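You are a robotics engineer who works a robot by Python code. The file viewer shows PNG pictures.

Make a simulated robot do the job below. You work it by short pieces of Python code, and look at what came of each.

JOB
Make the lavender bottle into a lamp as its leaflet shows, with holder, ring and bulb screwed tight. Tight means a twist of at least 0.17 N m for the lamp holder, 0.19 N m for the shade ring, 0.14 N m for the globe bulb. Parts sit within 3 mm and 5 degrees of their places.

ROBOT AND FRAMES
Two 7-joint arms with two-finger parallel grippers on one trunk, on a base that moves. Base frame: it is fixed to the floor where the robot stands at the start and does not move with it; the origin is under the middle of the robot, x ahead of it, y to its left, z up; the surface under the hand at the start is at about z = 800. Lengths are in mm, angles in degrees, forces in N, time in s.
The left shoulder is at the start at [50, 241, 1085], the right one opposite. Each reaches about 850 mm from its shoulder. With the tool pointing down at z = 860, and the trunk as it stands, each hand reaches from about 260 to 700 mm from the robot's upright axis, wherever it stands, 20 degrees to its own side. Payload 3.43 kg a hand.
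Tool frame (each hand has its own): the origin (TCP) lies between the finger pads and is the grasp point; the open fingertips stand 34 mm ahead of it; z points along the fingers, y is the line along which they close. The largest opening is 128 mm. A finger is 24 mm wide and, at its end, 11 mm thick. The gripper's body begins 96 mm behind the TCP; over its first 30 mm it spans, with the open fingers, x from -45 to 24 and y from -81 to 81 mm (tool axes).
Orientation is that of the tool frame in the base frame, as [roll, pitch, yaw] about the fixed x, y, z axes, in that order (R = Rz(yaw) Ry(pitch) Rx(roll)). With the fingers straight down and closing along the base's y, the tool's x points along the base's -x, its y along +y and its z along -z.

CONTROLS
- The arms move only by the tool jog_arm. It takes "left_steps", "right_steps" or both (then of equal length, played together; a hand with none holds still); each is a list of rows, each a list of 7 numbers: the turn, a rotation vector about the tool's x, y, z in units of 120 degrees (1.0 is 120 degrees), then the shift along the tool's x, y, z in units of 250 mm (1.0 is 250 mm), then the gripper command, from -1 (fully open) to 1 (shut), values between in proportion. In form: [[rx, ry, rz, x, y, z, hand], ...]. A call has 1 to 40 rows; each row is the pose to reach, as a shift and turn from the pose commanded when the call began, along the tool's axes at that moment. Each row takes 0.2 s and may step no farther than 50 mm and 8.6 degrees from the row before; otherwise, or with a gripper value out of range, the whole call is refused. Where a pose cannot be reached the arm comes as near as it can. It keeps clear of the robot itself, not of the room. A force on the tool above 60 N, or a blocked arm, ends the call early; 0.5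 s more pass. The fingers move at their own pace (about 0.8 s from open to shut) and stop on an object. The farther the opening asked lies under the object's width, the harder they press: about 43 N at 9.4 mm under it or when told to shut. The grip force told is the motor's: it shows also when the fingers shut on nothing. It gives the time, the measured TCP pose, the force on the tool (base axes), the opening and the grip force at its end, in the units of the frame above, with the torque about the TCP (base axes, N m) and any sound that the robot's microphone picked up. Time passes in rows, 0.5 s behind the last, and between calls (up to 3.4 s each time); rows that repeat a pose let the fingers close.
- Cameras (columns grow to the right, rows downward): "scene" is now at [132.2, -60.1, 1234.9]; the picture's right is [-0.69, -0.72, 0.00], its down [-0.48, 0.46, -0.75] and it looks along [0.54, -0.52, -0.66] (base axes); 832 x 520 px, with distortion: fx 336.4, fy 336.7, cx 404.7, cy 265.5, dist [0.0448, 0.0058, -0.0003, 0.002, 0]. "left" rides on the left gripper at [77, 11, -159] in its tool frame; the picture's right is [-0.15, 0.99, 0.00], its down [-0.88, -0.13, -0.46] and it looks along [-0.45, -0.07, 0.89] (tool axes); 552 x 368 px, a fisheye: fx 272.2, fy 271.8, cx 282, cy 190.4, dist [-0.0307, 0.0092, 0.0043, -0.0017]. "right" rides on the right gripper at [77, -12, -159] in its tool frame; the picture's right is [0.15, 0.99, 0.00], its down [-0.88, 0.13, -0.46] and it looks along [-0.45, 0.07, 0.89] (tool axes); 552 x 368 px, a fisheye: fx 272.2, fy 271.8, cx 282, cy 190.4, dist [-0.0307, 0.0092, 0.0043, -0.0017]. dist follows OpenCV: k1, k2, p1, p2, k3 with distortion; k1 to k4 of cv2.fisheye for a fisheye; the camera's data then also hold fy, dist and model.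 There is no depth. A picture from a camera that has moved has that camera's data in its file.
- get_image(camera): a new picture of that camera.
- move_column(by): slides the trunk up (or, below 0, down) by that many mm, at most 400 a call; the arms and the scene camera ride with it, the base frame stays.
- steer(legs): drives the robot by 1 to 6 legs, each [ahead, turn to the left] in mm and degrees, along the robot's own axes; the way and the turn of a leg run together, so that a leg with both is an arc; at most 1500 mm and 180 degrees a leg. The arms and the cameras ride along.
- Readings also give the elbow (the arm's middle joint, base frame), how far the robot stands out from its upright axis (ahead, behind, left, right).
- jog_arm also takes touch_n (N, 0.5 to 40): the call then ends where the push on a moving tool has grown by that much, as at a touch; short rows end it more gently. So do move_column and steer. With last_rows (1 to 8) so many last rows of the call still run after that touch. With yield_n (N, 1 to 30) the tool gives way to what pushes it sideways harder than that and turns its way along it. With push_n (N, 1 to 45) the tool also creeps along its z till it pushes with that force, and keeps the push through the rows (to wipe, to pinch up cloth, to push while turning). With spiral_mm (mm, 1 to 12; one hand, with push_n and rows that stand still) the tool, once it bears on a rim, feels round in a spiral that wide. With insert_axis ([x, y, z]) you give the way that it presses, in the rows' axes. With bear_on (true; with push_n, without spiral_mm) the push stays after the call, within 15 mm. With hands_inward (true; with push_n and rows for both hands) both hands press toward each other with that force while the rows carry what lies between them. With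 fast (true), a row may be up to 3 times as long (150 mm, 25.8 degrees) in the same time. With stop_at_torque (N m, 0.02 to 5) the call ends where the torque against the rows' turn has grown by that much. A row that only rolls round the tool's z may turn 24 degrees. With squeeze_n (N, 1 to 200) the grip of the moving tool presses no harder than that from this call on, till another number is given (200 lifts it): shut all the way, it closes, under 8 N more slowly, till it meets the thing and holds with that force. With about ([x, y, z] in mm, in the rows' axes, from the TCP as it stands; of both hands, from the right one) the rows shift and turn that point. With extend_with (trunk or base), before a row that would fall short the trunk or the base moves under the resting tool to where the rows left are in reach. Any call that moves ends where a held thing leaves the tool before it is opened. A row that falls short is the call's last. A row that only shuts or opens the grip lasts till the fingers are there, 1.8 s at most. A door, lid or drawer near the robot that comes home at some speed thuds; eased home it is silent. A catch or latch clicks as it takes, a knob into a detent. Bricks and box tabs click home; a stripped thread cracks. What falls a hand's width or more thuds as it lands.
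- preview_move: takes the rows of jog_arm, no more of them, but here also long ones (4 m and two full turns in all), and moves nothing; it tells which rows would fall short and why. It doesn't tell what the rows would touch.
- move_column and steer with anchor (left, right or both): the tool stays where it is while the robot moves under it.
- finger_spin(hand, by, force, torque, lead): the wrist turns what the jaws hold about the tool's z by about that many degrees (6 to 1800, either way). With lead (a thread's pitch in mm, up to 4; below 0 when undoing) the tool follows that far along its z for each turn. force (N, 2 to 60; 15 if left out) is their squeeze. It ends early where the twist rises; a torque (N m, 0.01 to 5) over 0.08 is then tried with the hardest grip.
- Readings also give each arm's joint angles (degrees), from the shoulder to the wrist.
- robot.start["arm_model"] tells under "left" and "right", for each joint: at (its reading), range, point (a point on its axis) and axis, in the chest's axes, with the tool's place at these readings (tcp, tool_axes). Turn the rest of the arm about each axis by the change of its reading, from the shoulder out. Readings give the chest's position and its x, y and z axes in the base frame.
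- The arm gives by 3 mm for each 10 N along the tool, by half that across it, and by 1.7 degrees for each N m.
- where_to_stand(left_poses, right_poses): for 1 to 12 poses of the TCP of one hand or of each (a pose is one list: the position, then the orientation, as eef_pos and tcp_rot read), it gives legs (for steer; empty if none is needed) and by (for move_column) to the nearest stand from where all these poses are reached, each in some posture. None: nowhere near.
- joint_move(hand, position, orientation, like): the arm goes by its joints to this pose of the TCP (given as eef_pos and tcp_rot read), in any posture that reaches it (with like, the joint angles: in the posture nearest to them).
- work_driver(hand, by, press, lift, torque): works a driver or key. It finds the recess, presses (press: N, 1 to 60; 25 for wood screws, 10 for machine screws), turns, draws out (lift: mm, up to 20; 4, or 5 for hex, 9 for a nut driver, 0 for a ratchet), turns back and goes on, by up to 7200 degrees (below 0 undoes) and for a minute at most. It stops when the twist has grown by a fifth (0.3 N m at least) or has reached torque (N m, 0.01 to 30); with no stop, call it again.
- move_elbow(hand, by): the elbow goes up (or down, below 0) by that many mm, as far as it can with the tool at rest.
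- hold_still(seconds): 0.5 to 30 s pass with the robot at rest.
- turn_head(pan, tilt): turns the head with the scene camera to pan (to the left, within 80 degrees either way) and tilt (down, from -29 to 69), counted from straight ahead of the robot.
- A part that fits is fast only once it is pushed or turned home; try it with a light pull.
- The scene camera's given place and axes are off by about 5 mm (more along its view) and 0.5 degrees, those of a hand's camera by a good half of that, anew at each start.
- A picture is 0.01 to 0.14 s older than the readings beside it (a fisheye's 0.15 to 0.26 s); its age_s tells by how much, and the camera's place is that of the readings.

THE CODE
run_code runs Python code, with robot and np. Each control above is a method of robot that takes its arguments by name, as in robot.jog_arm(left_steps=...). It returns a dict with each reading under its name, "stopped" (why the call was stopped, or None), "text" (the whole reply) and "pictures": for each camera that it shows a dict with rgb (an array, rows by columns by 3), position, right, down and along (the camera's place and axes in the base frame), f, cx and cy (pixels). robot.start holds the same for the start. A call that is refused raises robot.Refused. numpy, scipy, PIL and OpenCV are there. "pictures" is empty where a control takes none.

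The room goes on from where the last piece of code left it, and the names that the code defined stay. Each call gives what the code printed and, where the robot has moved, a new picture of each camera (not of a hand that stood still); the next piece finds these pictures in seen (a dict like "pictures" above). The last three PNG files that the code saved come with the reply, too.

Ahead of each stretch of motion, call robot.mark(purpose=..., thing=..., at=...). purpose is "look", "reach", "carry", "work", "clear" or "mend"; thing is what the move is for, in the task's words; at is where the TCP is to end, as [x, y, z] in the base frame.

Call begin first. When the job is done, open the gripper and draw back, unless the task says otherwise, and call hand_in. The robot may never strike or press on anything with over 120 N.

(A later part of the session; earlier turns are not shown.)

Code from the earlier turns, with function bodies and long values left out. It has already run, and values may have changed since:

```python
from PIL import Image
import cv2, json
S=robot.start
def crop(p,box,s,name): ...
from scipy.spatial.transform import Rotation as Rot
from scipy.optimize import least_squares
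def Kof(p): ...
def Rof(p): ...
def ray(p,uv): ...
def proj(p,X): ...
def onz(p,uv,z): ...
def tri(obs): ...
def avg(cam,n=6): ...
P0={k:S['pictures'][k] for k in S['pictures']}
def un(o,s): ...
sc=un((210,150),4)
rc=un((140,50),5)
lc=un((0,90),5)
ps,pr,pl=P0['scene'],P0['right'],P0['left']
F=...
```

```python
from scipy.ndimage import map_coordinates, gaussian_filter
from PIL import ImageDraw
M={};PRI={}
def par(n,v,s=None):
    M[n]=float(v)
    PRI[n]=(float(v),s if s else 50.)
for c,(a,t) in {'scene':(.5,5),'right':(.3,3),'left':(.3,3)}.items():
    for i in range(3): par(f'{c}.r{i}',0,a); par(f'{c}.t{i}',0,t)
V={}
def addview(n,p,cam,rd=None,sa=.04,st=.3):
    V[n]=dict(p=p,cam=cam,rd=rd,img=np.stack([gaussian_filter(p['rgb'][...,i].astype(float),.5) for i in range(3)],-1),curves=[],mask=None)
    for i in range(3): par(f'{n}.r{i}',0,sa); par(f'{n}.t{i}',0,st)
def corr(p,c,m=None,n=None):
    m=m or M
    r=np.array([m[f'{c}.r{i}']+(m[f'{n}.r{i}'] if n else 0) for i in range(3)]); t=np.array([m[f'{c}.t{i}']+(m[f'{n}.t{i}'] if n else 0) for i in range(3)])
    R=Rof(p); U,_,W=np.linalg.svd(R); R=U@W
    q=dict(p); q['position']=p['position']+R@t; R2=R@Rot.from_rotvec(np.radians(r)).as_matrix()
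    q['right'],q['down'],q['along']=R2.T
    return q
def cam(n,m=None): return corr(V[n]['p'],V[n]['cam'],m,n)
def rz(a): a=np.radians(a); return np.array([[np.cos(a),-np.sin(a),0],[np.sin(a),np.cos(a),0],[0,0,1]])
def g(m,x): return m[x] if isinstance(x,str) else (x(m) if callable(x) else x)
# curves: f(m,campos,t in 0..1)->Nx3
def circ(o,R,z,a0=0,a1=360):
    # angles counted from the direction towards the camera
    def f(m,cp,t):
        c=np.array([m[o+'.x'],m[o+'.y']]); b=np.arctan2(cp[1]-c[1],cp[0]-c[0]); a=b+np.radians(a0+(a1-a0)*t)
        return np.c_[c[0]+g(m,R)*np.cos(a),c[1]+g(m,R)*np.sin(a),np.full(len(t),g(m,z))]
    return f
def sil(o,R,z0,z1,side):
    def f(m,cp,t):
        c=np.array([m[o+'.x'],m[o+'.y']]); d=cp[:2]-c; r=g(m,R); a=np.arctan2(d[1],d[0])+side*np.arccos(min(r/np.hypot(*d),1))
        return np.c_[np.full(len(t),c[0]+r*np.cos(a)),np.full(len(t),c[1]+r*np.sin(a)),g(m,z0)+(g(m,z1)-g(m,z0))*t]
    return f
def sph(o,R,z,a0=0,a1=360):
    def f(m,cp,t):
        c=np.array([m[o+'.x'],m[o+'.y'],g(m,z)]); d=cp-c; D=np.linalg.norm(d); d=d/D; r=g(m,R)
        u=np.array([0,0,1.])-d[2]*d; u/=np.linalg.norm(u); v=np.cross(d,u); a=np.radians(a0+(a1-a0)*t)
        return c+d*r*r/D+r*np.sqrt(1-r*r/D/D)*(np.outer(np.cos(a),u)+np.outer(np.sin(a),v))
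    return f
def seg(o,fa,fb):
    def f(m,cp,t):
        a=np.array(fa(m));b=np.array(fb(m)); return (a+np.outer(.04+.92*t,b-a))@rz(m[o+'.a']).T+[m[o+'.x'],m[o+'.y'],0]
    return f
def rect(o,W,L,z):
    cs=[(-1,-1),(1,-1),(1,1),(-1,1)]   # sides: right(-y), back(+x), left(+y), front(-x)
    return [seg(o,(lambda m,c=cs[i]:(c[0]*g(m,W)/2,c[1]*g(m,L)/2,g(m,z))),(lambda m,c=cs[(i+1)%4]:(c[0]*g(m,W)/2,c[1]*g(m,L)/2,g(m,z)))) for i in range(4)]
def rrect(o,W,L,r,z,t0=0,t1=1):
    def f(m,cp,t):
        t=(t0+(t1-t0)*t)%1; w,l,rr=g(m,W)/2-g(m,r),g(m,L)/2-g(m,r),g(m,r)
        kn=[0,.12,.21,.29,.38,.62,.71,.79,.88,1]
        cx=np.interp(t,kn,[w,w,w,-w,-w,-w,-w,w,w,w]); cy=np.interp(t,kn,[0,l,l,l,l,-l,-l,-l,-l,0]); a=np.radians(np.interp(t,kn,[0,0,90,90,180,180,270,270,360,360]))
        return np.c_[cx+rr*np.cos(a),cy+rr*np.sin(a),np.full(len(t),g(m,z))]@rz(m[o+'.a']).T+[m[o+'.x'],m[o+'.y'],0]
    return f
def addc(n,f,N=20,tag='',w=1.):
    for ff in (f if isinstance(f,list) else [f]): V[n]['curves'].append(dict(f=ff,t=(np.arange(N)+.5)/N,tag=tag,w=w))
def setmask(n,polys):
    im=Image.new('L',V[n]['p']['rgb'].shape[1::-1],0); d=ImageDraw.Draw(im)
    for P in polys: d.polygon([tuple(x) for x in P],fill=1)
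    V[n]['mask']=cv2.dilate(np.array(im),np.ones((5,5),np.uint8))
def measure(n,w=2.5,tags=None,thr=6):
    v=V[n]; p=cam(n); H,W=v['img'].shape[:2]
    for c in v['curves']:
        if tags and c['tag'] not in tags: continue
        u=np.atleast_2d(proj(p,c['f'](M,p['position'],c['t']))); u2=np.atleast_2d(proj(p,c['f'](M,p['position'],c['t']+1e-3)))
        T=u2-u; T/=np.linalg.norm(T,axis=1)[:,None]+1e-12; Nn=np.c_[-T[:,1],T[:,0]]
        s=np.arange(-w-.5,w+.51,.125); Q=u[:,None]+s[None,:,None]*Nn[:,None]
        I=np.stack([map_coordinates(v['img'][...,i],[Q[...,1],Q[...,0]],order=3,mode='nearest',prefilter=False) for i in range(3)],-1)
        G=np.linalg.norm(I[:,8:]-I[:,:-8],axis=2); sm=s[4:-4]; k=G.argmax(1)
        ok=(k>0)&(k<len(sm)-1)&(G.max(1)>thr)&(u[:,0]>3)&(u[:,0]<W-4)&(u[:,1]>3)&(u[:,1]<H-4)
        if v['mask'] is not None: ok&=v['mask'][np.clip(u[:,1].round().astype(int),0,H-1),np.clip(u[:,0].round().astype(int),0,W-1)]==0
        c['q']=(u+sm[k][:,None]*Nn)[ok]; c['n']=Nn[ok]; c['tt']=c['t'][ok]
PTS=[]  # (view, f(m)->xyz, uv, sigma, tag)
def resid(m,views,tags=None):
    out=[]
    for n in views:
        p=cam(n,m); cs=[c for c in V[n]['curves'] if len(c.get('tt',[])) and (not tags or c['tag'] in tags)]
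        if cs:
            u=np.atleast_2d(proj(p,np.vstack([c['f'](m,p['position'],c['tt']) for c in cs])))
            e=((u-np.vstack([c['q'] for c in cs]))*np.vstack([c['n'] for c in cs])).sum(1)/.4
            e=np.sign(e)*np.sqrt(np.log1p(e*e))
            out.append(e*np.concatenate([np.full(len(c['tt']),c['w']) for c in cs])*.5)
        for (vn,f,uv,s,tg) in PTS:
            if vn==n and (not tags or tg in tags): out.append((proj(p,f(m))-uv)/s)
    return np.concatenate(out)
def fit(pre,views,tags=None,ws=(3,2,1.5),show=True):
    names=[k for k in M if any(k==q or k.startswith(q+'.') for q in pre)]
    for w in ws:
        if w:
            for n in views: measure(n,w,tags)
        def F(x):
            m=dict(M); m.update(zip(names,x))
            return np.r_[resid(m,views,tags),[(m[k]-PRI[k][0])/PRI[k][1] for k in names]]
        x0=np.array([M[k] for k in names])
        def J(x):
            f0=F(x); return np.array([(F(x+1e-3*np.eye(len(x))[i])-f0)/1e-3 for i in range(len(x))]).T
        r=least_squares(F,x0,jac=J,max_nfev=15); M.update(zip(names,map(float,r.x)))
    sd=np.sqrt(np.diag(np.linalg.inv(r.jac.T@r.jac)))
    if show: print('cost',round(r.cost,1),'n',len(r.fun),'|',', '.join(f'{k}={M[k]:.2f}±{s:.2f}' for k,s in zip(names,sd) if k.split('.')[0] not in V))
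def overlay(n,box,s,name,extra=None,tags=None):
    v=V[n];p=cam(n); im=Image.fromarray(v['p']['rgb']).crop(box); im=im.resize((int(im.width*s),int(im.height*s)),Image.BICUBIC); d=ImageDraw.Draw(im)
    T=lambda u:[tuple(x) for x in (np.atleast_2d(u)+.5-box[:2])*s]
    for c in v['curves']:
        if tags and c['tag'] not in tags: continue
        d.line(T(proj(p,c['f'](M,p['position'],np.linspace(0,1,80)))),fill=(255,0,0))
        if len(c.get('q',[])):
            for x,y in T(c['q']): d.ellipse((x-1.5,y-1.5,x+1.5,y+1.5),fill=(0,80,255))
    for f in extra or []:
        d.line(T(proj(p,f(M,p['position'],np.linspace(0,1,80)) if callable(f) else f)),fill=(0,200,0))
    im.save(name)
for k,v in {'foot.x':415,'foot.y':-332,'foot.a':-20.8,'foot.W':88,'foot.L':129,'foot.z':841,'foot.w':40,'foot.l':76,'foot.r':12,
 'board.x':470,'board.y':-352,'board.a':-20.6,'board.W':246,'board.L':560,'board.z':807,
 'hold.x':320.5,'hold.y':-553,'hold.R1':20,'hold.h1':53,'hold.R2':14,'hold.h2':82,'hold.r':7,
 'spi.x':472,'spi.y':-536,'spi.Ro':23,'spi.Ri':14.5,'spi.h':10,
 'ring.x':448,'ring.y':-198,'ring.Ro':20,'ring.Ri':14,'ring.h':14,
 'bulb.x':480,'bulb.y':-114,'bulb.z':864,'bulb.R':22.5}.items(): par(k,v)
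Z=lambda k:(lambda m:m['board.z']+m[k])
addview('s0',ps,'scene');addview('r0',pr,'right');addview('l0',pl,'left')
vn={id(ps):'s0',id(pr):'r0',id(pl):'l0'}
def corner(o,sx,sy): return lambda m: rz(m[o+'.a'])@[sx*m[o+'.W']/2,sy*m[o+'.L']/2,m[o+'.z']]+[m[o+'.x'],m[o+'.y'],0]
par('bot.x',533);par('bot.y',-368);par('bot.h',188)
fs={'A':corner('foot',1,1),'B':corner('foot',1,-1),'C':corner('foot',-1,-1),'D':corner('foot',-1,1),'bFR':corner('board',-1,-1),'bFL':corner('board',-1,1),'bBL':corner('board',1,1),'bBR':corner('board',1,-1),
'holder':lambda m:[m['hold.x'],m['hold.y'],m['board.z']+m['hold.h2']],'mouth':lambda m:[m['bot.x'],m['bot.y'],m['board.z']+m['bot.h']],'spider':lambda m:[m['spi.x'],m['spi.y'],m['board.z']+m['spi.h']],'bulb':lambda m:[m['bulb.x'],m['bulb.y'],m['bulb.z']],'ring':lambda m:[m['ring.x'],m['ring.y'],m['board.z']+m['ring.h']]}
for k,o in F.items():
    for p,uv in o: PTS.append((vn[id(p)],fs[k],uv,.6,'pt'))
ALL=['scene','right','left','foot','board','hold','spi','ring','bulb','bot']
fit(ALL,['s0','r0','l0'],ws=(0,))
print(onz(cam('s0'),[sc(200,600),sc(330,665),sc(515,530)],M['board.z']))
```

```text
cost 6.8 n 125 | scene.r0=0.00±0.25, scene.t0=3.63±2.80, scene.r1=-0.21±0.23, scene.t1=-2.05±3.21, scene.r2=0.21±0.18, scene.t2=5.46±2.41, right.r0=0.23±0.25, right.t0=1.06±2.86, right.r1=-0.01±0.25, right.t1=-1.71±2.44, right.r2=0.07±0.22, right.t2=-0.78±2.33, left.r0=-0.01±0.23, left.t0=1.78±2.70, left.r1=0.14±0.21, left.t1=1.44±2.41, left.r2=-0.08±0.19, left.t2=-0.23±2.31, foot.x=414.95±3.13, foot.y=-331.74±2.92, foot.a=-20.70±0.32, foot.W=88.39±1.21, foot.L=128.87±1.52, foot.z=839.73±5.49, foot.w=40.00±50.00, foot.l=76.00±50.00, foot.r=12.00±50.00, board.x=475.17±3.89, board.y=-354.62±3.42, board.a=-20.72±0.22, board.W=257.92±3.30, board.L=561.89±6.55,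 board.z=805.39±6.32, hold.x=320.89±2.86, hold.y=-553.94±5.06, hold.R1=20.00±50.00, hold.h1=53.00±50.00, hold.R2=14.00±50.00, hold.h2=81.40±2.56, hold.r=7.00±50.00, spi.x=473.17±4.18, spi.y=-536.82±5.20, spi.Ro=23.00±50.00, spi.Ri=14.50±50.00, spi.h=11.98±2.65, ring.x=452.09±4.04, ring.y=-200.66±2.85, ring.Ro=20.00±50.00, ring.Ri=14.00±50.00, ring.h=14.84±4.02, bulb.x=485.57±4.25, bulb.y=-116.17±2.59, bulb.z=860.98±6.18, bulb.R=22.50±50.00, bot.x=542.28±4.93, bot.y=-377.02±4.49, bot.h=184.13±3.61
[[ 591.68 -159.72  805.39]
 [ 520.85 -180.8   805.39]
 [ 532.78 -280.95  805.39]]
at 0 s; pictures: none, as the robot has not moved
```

```python
for k,v in {'sh.x':570,'sh.y':-225,'sh.Rb':66,'sh.Rt':53,'sh.h':108,'bot.a':-20,'bot.w':37,'bot.l':73,'bot.r':12,'bot.ri':8.5,'bot.Ro':12.5}.items(): par(k,v)
par('bot.w',37,2);par('bot.l',73,2);par('bot.r',12,2)
def silrr(o,W,L,r,z0,z1,side):
    def f(m,cp,t):
        w,l,rr=g(m,W)/2-g(m,r),g(m,L)/2-g(m,r),g(m,r); c0=np.array([m[o+'.x'],m[o+'.y']]); best=None
        for s in [(1,1),(1,-1),(-1,1),(-1,-1)]:
            c=c0+rz(m[o+'.a'])[:2,:2]@[s[0]*w,s[1]*l]; d=cp[:2]-c; a=np.arctan2(d[1],d[0])+side*np.arccos(min(1,rr/np.hypot(*d))); q=c+rr*np.array([np.cos(a),np.sin(a)])
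            e=q-cp[:2]; e0=c0-cp[:2]; ang=-side*np.arctan2(e0[0]*e[1]-e0[1]*e[0],e0@e)
            if best is None or ang>best[0]: best=(ang,q)
        q=best[1]; return np.c_[np.full(len(t),q[0]),np.full(len(t),q[1]),g(m,z0)+(g(m,z1)-g(m,z0))*t]
    return f
ZB=lambda h:(lambda m:m['board.z']+h)
MR_open=[[rc(295,465),rc(295,600),rc(50,975),rc(1290,1105),rc(1095,720),rc(1130,580),rc(1190,590),rc(1560,960),(552,290),(552,368),(0,368),(60,230),rc(0,640),rc(70,565),rc(235,460)]]
ML_open=[[lc(990,365),lc(1018,475),lc(835,850),(400,235),(362,138),(380,138),(490,235),(552,368),(60,368),lc(410,1010),lc(520,850),lc(790,495),lc(935,362)]]
setmask('r0',MR_open);setmask('l0',ML_open)
for n in ['s0','r0','l0']:
    V[n]['curves']=[]
    addc(n,rect('foot','foot.W','foot.L','foot.z'),14,'foot'); addc(n,rrect('foot','foot.w','foot.l','foot.r','foot.z'),36,'foot')
    addc(n,circ('hold','hold.r',Z('hold.h2')),10,'hold'); addc(n,circ('hold','hold.R2',Z('hold.h2'),90,270),10,'hold')
    addc(n,circ('hold','hold.R1','board.z',-80,80),10,'hold')
    addc(n,circ('spi','spi.Ri',Z('spi.h')),16,'spi')
for n in ['s0','l0']:
    addc(n,[sil('hold','hold.R1',ZB(3),Z('hold.h1'),s) for s in (1,-1)],8,'hold')
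    addc(n,circ('ring','ring.Ri',Z('ring.h')),16,'ring');addc(n,circ('ring','ring.Ro',Z('ring.h'),100,260),10,'ring');addc(n,circ('ring','ring.Ro','board.z',-80,80),10,'ring')
    addc(n,sph('bulb','bulb.R','bulb.z',-110,110),20,'bulb')
    addc(n,circ('bot','bot.ri',Z('bot.h')),10,'bot')
addc('s0',[sil('hold','hold.R2',Z('hold.h1'),Z('hold.h2'),s) for s in (1,-1)],6,'hold')
addc('s0',circ('hold','hold.R2',Z('hold.h1'),-70,70),8,'hold');addc('s0',circ('hold','hold.R1',Z('hold.h1'),-70,70),8,'hold')
addc('s0',[silrr('bot','bot.w','bot.l','bot.r',ZB(5),ZB(120),s) for s in (1,-1)],16,'bot')
addc('s0',rrect('bot','bot.w','bot.l','bot.r','board.z',.3,.66),14,'bot')
for n in ['s0','r0','l0']:
    b=rect('board','board.W','board.L','board.z'); addc(n,[b[0],b[3]],25,'board')
    if n!='r0': addc(n,b[2],25,'board')
    addc(n,circ('sh','sh.Rb','board.z',-80,80),24,'sh')
addc('s0',seg('board',lambda m:(m['board.W']/2,-m['board.L']/2,m['board.z']),lambda m:(m['board.W']/2,-70,m['board.z'])),15,'board')
addc('l0',seg('board',lambda m:(m['board.W']/2,-m['board.L']/2,m['board.z']),lambda m:(m['board.W']/2,-100,m['board.z'])),15,'board')
# shade top from picked rim points
rimp=[sc(160,378),sc(200,426),sc(270,433),sc(380,405),sc(440,335),sc(410,288),sc(335,277),sc(220,305)]
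def Fq(x):
    Q=onz(cam('s0'),rimp,M['board.z']+x[3]);B=onz(cam('s0'),[sc(205,615),sc(330,665),sc(430,635),sc(515,540),sc(250,650)],M['board.z'])
    return np.r_[np.hypot(Q[:,0]-x[0],Q[:,1]-x[1])-x[2],np.hypot(B[:,0]-x[0],B[:,1]-x[1])-x[4]]
r=least_squares(Fq,[570,-225,53,108,66]);print(r.x,r.fun)
for k,v in zip(['sh.x','sh.y','sh.Rt','sh.h','sh.Rb'],r.x): par(k,v)
addc('s0',circ('sh',lambda m:m['sh.Rt']-1,Z('sh.h')),30,'sh')
ALL.append('sh')
fit(ALL,['s0','r0','l0'])
overlay('s0',(210,150,580,410),4,'a.png');overlay('r0',(140,50,450,280),4,'b.png');overlay('l0',(0,90,290,280),5,'c.png')
```

```text
[ 574.23 -226.79   52.23  107.7    69.41] [ 0.33  0.85 -1.3  -0.57  0.89  1.97 -1.41 -0.77  0.56  1.05 -0.83 -0.69 -0.08]
cost 47.7 n 1037 | scene.r0=0.07±0.15, scene.t0=4.34±2.34, scene.r1=-0.38±0.18, scene.t1=-0.94±2.66, scene.r2=0.31±0.15, scene.t2=5.76±2.19, right.r0=0.16±0.20, right.t0=0.85±2.78, right.r1=0.01±0.21, right.t1=-2.05±2.32, right.r2=0.19±0.19, right.t2=-0.13±2.16, left.r0=0.02±0.18, left.t0=2.24±2.60, left.r1=0.28±0.16, left.t1=2.19±2.28, left.r2=-0.05±0.18, left.t2=-1.12±2.14, foot.x=416.13±2.81, foot.y=-331.66±2.69, foot.a=-20.77±0.26, foot.W=89.13±0.92, foot.L=129.72±1.25, foot.z=838.17±4.73, foot.w=42.20±0.62, foot.l=77.94±1.04, foot.r=12.33±1.38, board.x=477.17±3.34, board.y=-354.94±3.03, board.a=-20.79±0.20, board.W=260.53±2.66, board.L=563.93±5.49, board.z=803.82±5.17, hold.x=321.78±2.63, hold.y=-554.43±4.35, hold.R1=20.44±0.35, hold.h1=51.27±1.01, hold.R2=13.88±0.34, hold.h2=81.01±1.09, hold.r=6.55±0.36, spi.x=474.73±3.54, spi.y=-537.60±4.43, spi.Ro=23.00±50.00, spi.Ri=13.92±0.42, spi.h=10.81±1.23, ring.x=455.23±3.17, ring.y=-201.21±2.32, ring.Ro=20.77±0.58, ring.Ri=14.90±0.42, ring.h=12.87±1.39, bulb.x=488.15±3.38, bulb.y=-116.17±2.35, bulb.z=858.12±4.81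, bulb.R=20.42±0.36, bot.x=544.90±3.84, bot.y=-378.45±3.22, bot.h=183.41±2.07, sh.x=572.70±4.00, sh.y=-225.01±2.48, sh.Rb=67.36±0.92, sh.Rt=53.04±0.64, sh.h=110.00±1.35, bot.a=-26.17±3.97, bot.w=36.94±1.89, bot.l=71.24±1.04, bot.r=12.91±1.83, bot.ri=7.07±0.69, bot.Ro=12.50±50.00
at 0 s; pictures: a.png, b.png, c.png
```

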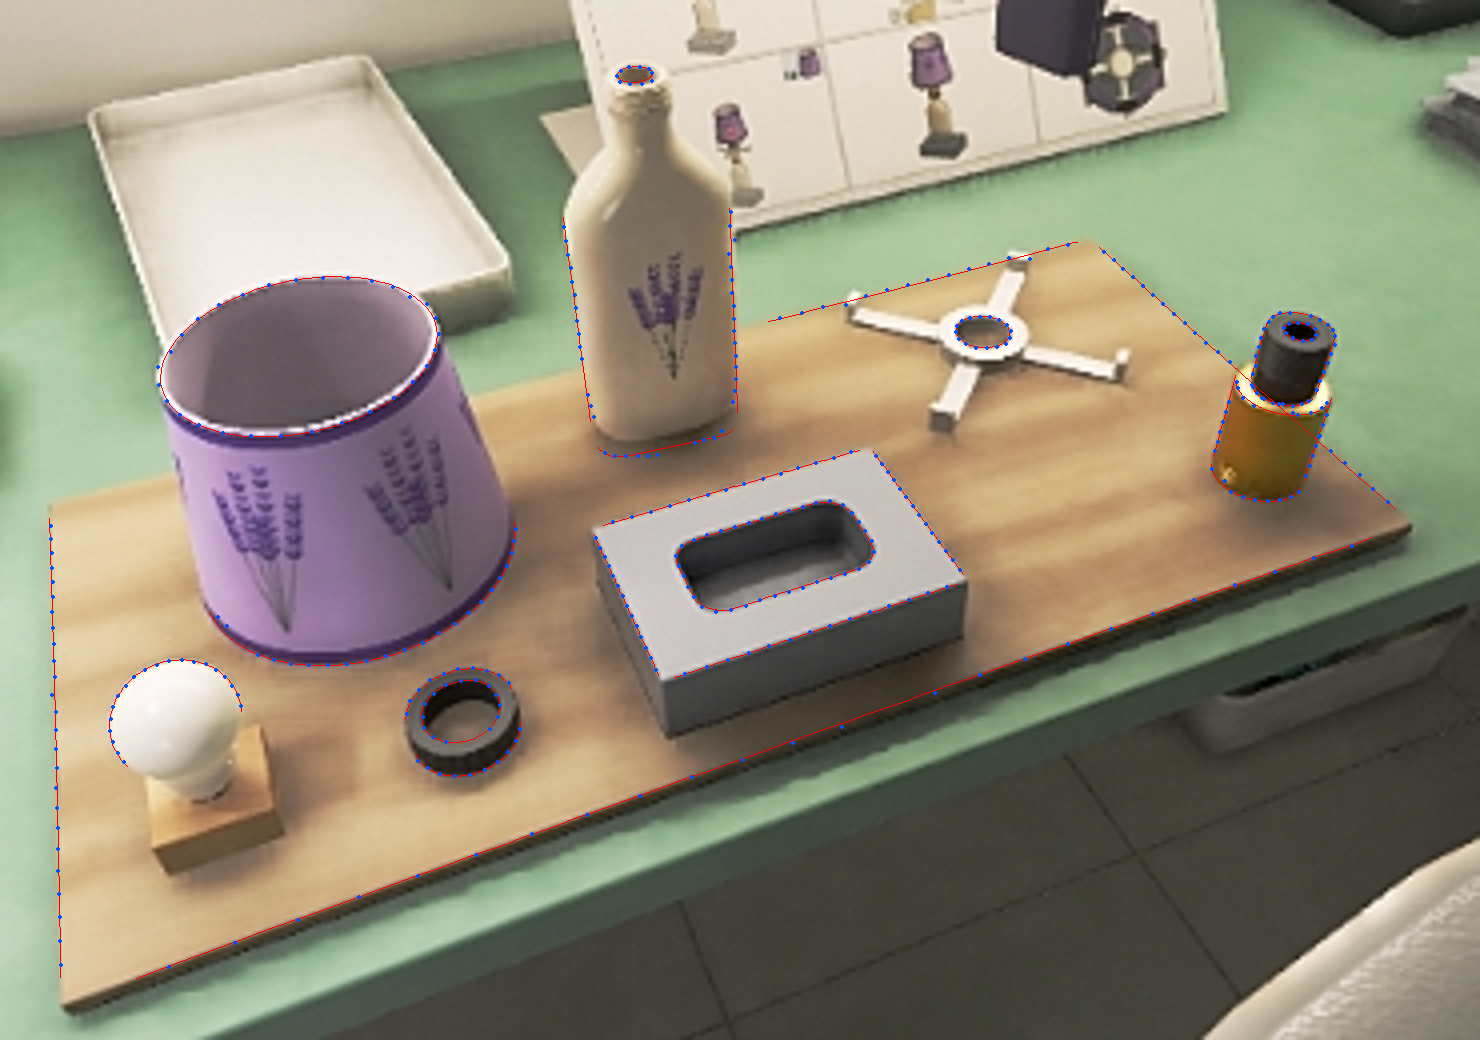

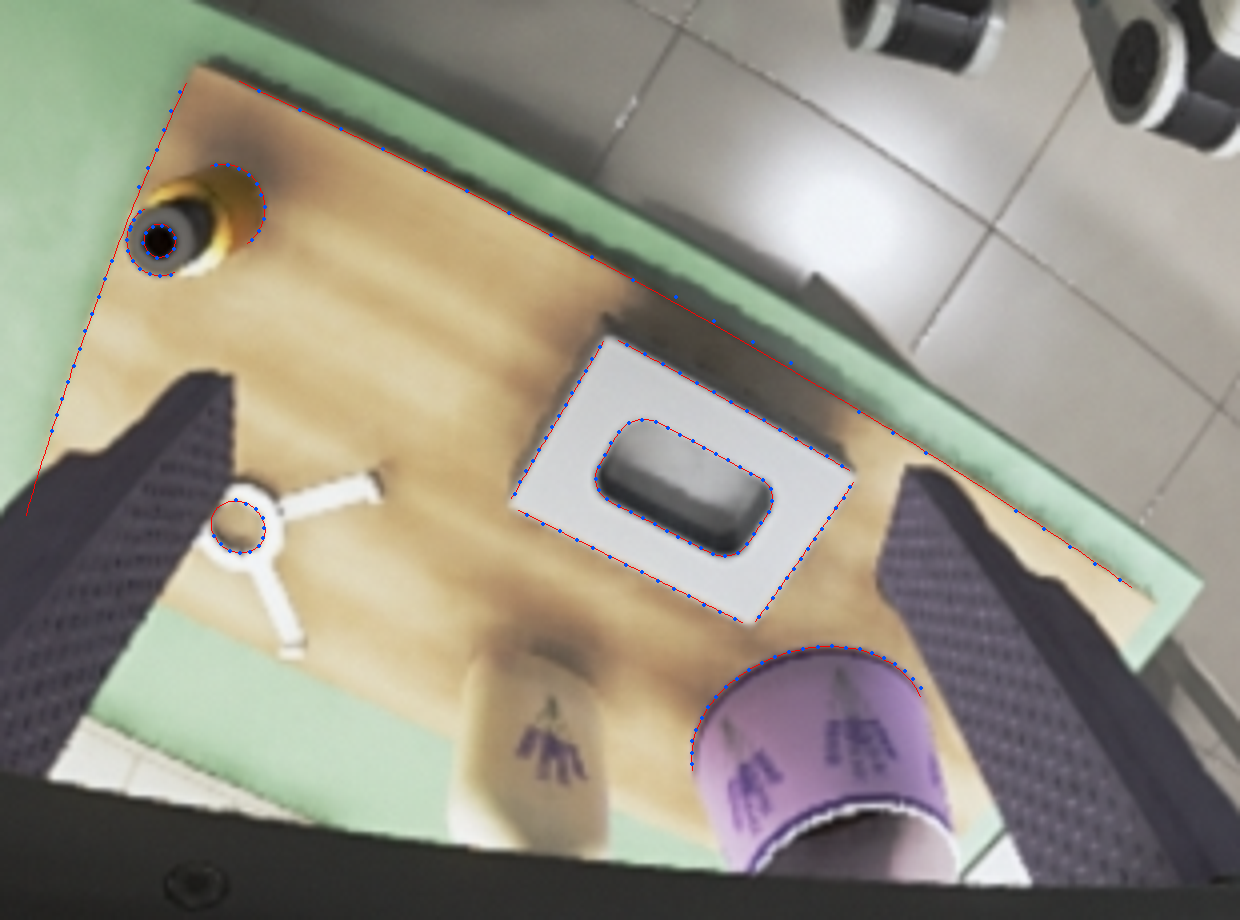

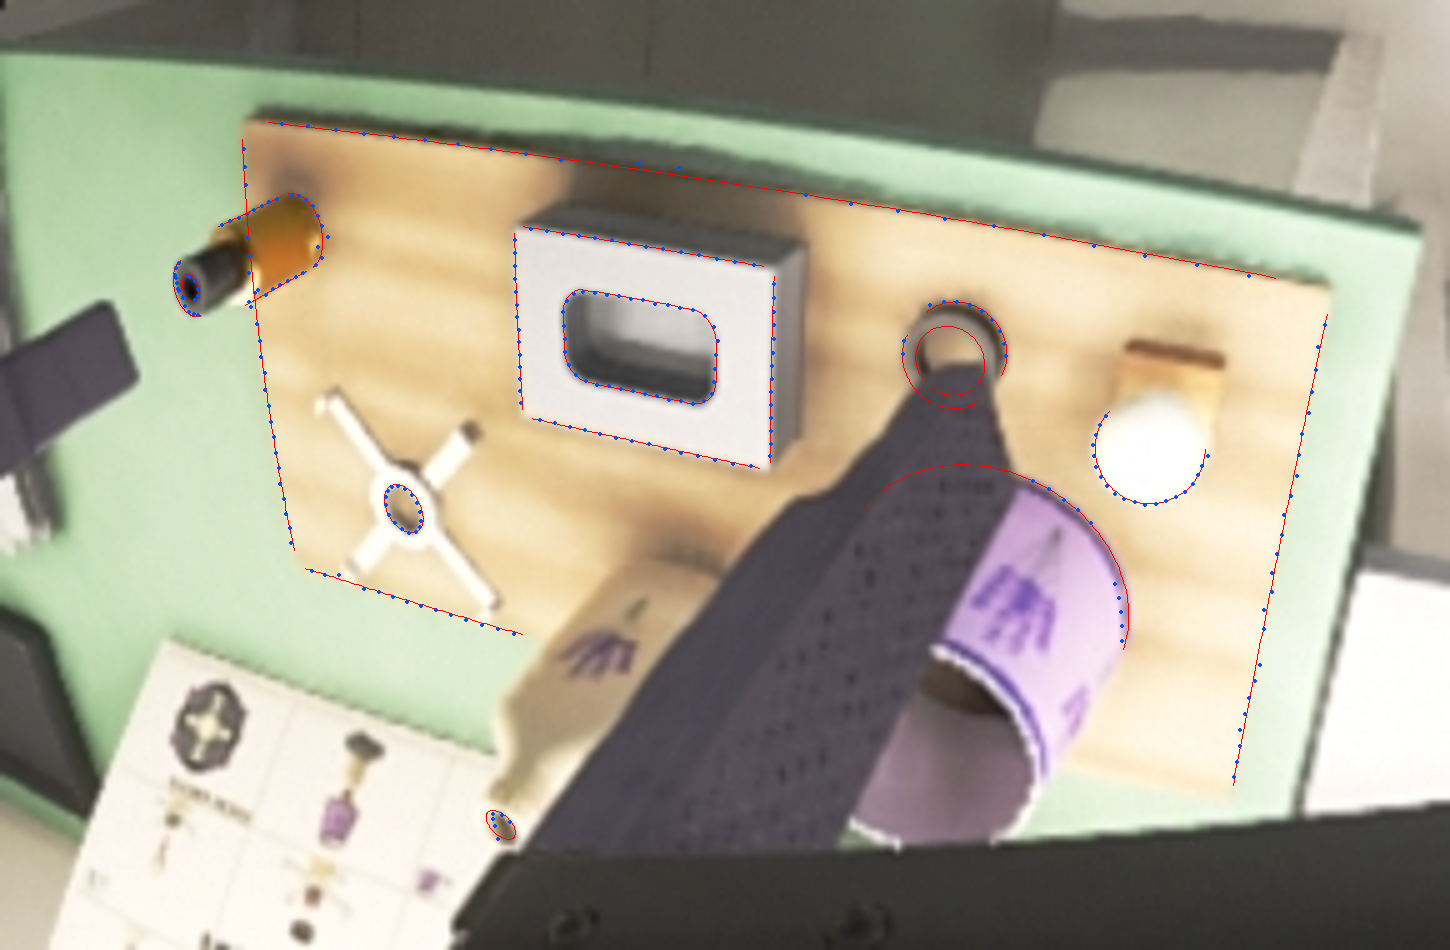

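```python
last=dict(S); GR={'left':-1.,'right':-1.}; LOG=[]
def upd(r,show=True,h=None):
    global last
    last={**last,**r}; LOG.append({k:v for k,v in r.items() if k!='pictures'})
    if show:
        for hh in ([h] if h else ['right','left']):
            print(hh,*(f"{k}={last.get(hh+'_'+k)}" for k in ['eef_pos','tcp_rot','wrist_force','moment','finger_gap','gripper_force','joint angles']))
        print('  t',r.get('clock'),'stopped',r.get('stopped'),'chest',last['chest position'],{k:v for k,v in r.items() if k not in S and k not in ('pictures',)})
    return r
def pose(h): return np.array(last[h+'_eef_pos'],float),Rot.from_euler('xyz',last[h+'_tcp_rot'],degrees=True)
def down(yaw): return Rot.from_euler('xyz',[180,0,yaw],degrees=True)
def gv(mm): return float(np.clip(1-2*mm/128,-1,1))
def torows(h,Ps,Rs,Gs):
    p0,R0=pose(h)
    return [[*map(float,(R0.inv()*R).as_rotvec(degrees=True)/120),*map(float,R0.inv().apply(p-p0)/250),float(G)] for p,R,G in zip(Ps,Rs,Gs)]
def plan(h,wps,R1=None,gap=None,v=40,w=7.5,rad=30,rs=(0,1),gs=(0,.7),nmin=2):
    p0,R0=pose(h); W=[p0]+[np.array(x,float) for x in wps]; pts=[W[0]]
    for i in range(1,len(W)-1):
        a,b=W[i-1]-W[i],W[i+1]-W[i]; la,lb=np.linalg.norm(a),np.linalg.norm(b); A=W[i]+a/la*min(rad,la/2);B=W[i]+b/lb*min(rad,lb/2)
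        pts+=[(1-t)**2*A+2*t*(1-t)*W[i]+t*t*B for t in np.linspace(0,1,12)]
    pts=np.array(pts+[W[-1]]); s=np.r_[0,np.cumsum(np.linalg.norm(np.diff(pts,axis=0),axis=1))]; L=s[-1]
    R1=R0 if R1 is None else (R1 if isinstance(R1,Rot) else down(R1)); rv=(R0.inv()*R1).as_rotvec(degrees=True); ang=np.linalg.norm(rv)
    u=np.linspace(0,1,600); fr=np.clip((u-rs[0])/(rs[1]-rs[0]),0,1)
    c=np.r_[0,np.cumsum(np.maximum(np.maximum(np.diff(u)*L/v,np.diff(fr)*ang/w),1e-9))]
    n=max(nmin,int(np.ceil(c[-1]+1.6))); st=np.minimum(1,np.minimum(np.arange(n)+1,n-np.arange(n))/2.5); cc=np.cumsum(st)/st.sum()*c[-1]
    uu=np.interp(cc,c,u); Ps=np.array([np.interp(uu*L,s,pts[:,i]) for i in range(3)]).T
    Rs=[R0*Rot.from_rotvec(rv*f,degrees=True) for f in np.interp(uu,u,fr)]
    g1=GR[h] if gap is None else gv(gap); Gs=GR[h]+(g1-GR[h])*np.clip(((np.arange(n)+1)/n-gs[0])/(gs[1]-gs[0]),0,1)
    return torows(h,Ps,Rs,Gs)
def jog(h,rows,show=True,**kw):
    r=robot.jog_arm(**{h+'_steps':rows},**kw); GR[h]=rows[-1][6]; return upd(r,show,h)
def prev(h,rows): print(len(rows),'rows:',robot.preview_move(**{h+'_steps':rows})['text'])
def snap(n,c):
    r=robot.get_image(camera=c); addview(n,r['pictures'][c],c,{k:v for k,v in last.items() if k!='pictures'}); return r['pictures'][c]
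AM=S['arm_model']
def fk(h,q):
    a=AM[h];T=np.eye(4);pts=[]
    for i in range(7):
        p=np.array(a['point'][i]);pts.append(T[:3,:3]@p+T[:3,3])
        R=Rot.from_rotvec(np.array(a['axis'][i])*np.radians(q[i]-a['at'][i])).as_matrix();E=np.eye(4);E[:3,:3]=R;E[:3,3]=p-R@p;T=T@E
    return T[:3,:3]@a['tcp']+T[:3,3],T[:3,:3]@np.array(a['tool_axes']).T,np.array(pts)
def ik(h,p,R,cz=1085,q0=None):
    a=AM[h];lo,hi=np.array(a['range']).T;q0=np.clip(np.array(last[h+'_joint angles'] if q0 is None else q0,float),lo+2.1,hi-2.1)
    def F(q):
        x,Rr,_=fk(h,q);return np.r_[x+[0,0,cz]-p,3*(R.inv()*Rot.from_matrix(Rr)).as_rotvec(degrees=True),.01*(q-q0)]
    r=least_squares(F,q0,bounds=(lo+2,hi-2));return r.x.round(0),round(np.linalg.norm(r.fun[:6]),1),(fk(h,r.x)[2][3]+[0,0,cz]).round(0)
for p,y in [([548,-382,1050],64),([548,-382,915],64),([416,-332,920],69),([322,-554,850],90),([416,-332,1100],90),([416,-332,1170],90),([416,-332,1250],90),([488,-116,860],150),([455,-201,840],150),([573,-225,900],150)]:
    print(p,y,[ik('right',p,down(y),cz) for cz in (1085,1225)])
prev('right',plan('right',[[548,-382,1050]],66,70))
crop(pr,(240,190,310,275),12,'a.png')
```

```text
[548, -382, 1050] 64 [(array([-47., 145.,  41.,  57., -51.,  94., -56.]), np.float64(0.0), array([ 250., -408., 1254.])), (array([-51., 145.,  26.,  71., -45.,  70., -55.]), np.float64(0.0), array([ 262., -412., 1374.]))]
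[548, -382, 915] 64 [(array([-50., 145.,  26.,  70., -45.,  71., -55.]), np.float64(0.0), array([ 261., -412., 1236.])), (array([-64., 145.,  23.,  73., -47.,  52., -54.]), np.float64(6.6), array([ 290., -413., 1322.]))]
[416, -332, 920] 69 [(array([-25., 142.,  11., 110., -47.,  58., -45.]), np.float64(0.0), array([ 171., -427., 1302.])), (array([-49., 135.,  19., 110., -71.,  47., -30.]), np.float64(0.0), array([ 230., -458., 1356.]))]
[322, -554, 850] 90 [(array([ -24.,   73.,   38.,  102., -103.,  106.,  -89.]), np.float64(0.0), array([  32., -541., 1006.])), (array([ -30.,   75.,   18.,   96., -105.,   79.,  -89.]), np.float64(0.0), array([  28., -542., 1150.]))]
[416, -332, 1100] 90 [(array([-14., 144.,  22.,  92., -38.,  88., -71.]), np.float64(0.0), array([ 128., -417., 1329.])), (array([-23., 136.,  19., 107., -51.,  70., -62.]), np.float64(0.0), array([ 156., -450., 1429.]))]
[416, -332, 1170] 90 [(array([-15., 145.,  31.,  79., -39., 102., -72.]), np.float64(0.0), array([ 136., -411., 1331.])), (array([-17., 140.,  20., 101., -44.,  79., -67.]), np.float64(0.0), array([ 137., -435., 1451.]))]
[416, -332, 1250] 90 [(array([-18., 145.,  44.,  66., -43., 113., -71.]), np.float64(14.3), array([ 146., -408., 1329.])), (array([-13., 145.,  22.,  90., -37.,  90., -72.]), np.float64(0.0), array([ 127., -414., 1471.]))]
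[488, -116, 860] 150 [(array([-64., 145.,  59., 103., -73.,  61., -90.]), np.float64(37.9), array([ 292., -405., 1191.])), (array([-64., 145.,  37., 110., -82.,  32., -87.]), np.float64(87.1), array([ 291., -409., 1325.]))]
[455, -201, 840] 150 [(array([-59., 145.,  46., 104., -69.,  62., -96.]), np.float64(0.0), array([ 281., -407., 1209.])), (array([-64., 145.,  29., 109., -81.,  32., -91.]), np.float64(47.2), array([ 291., -411., 1323.]))]
[573, -225, 900] 150 [(array([ -64.,  145.,   57.,   80.,  -66.,   72., -114.]), np.float64(22.7), array([ 292., -405., 1191.])), (array([ -64.,  145.,   36.,   91.,  -66.,   41., -112.]), np.float64(58.3), array([ 291., -409., 1325.]))]
17 rows: every row is in reach
at 0 s; pictures: scene, a.png
```

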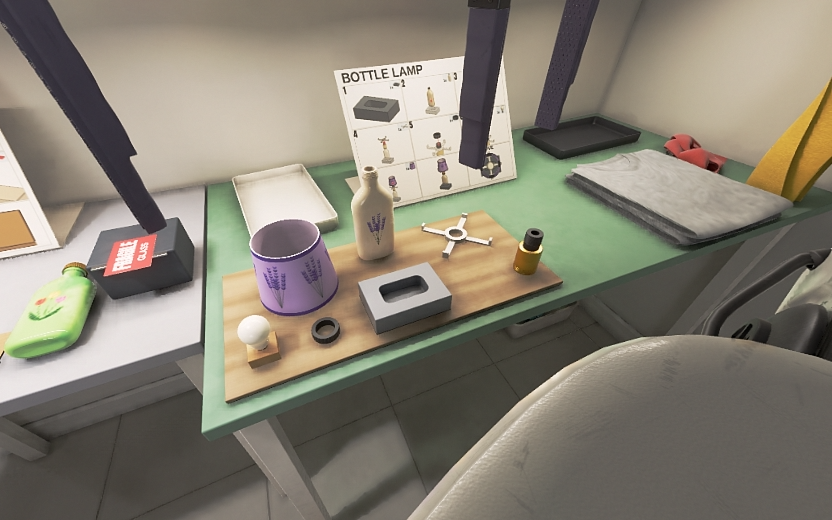

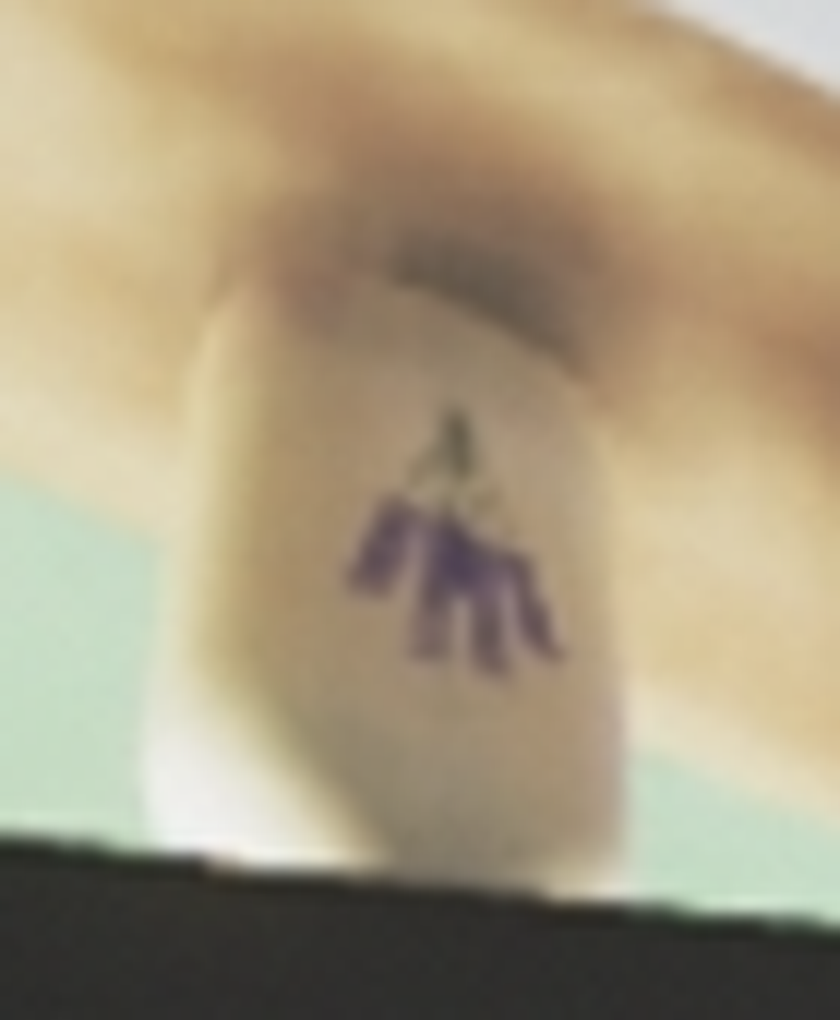

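```python
robot.mark(purpose='reach',thing='lavender bottle',at=[549,-383,915])
r=jog('right',plan('right',[[545,-383,1075],[549,-383,1035]],67,72))
print(r['text'])
p=snap('r1','right');q=snap('s1','scene')
overlay('r1',(0,0,552,368),3,'a.png')
crop(q,(325,45,525,215),6,'b.png')
```

```text
right eef_pos=[550.0, -386.1, 1036.9] tcp_rot=[179.9, 0.2, 66.7] wrist_force=[-0.7, 0.0, 0.8] moment=[0.03, 0.0, 0.01] finger_gap=71.7 gripper_force=0.0 joint angles=[-46.6, 145.1, 38.2, 57.8, -49.5, 91.3, -59.6]
  t 3.9 stopped None chest [0.4, 0.3, 1085.1] {"right joints allow a turn about the tool's z of": [230.0, -110.0]}
clock: 3.9
left_eef_pos: [371.6, -7.5, 1144.6]
left_tcp_rot: [180.0, 0.1, -180.0]
left_wrist_force: [0.4, 0.9, -0.7]
left_moment: [0.0, -0.07, -0.03]
left_finger_gap: 128.0
left_gripper_force: 0.0
left_joint angles: [123.2, 6.9, -76.6, 76.6, 120.4, -112.2, 79.8]
left_elbow: [306.4, 261.6, 1255.1]
right_eef_pos: [550.0, -386.1, 1036.9]
right_tcp_rot: [179.9, 0.2, 66.7]
right_wrist_force: [-0.7, 0.0, 0.8]
right_moment: [0.03, 0.0, 0.01]
right_finger_gap: 71.7
right_gripper_force: 0.0
right_joint angles: [-46.6, 145.1, 38.2, 57.8, -49.5, 91.3, -59.6]
right_elbow: [250.6, -406.6, 1253.9]
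right joints allow a turn about the tool's z of: [230.0, -110.0]
trunk travel left (down, up): [-256.0, 145.0]
robot x, y, heading: [0.6, 0.0, 0.0]
stands out: [619.0, 280.0, 324.0, 480.0]
chest position: [0.4, 0.3, 1085.1]
chest axes: [[1.0, 0.0, 0.0001], [0.0, 1.0, -0.0001], [-0.0001, 0.0001, 1.0]]
head pan, tilt: [-44.0, 41.7]
at 4 s; pictures: scene, right, a.png, b.png
```

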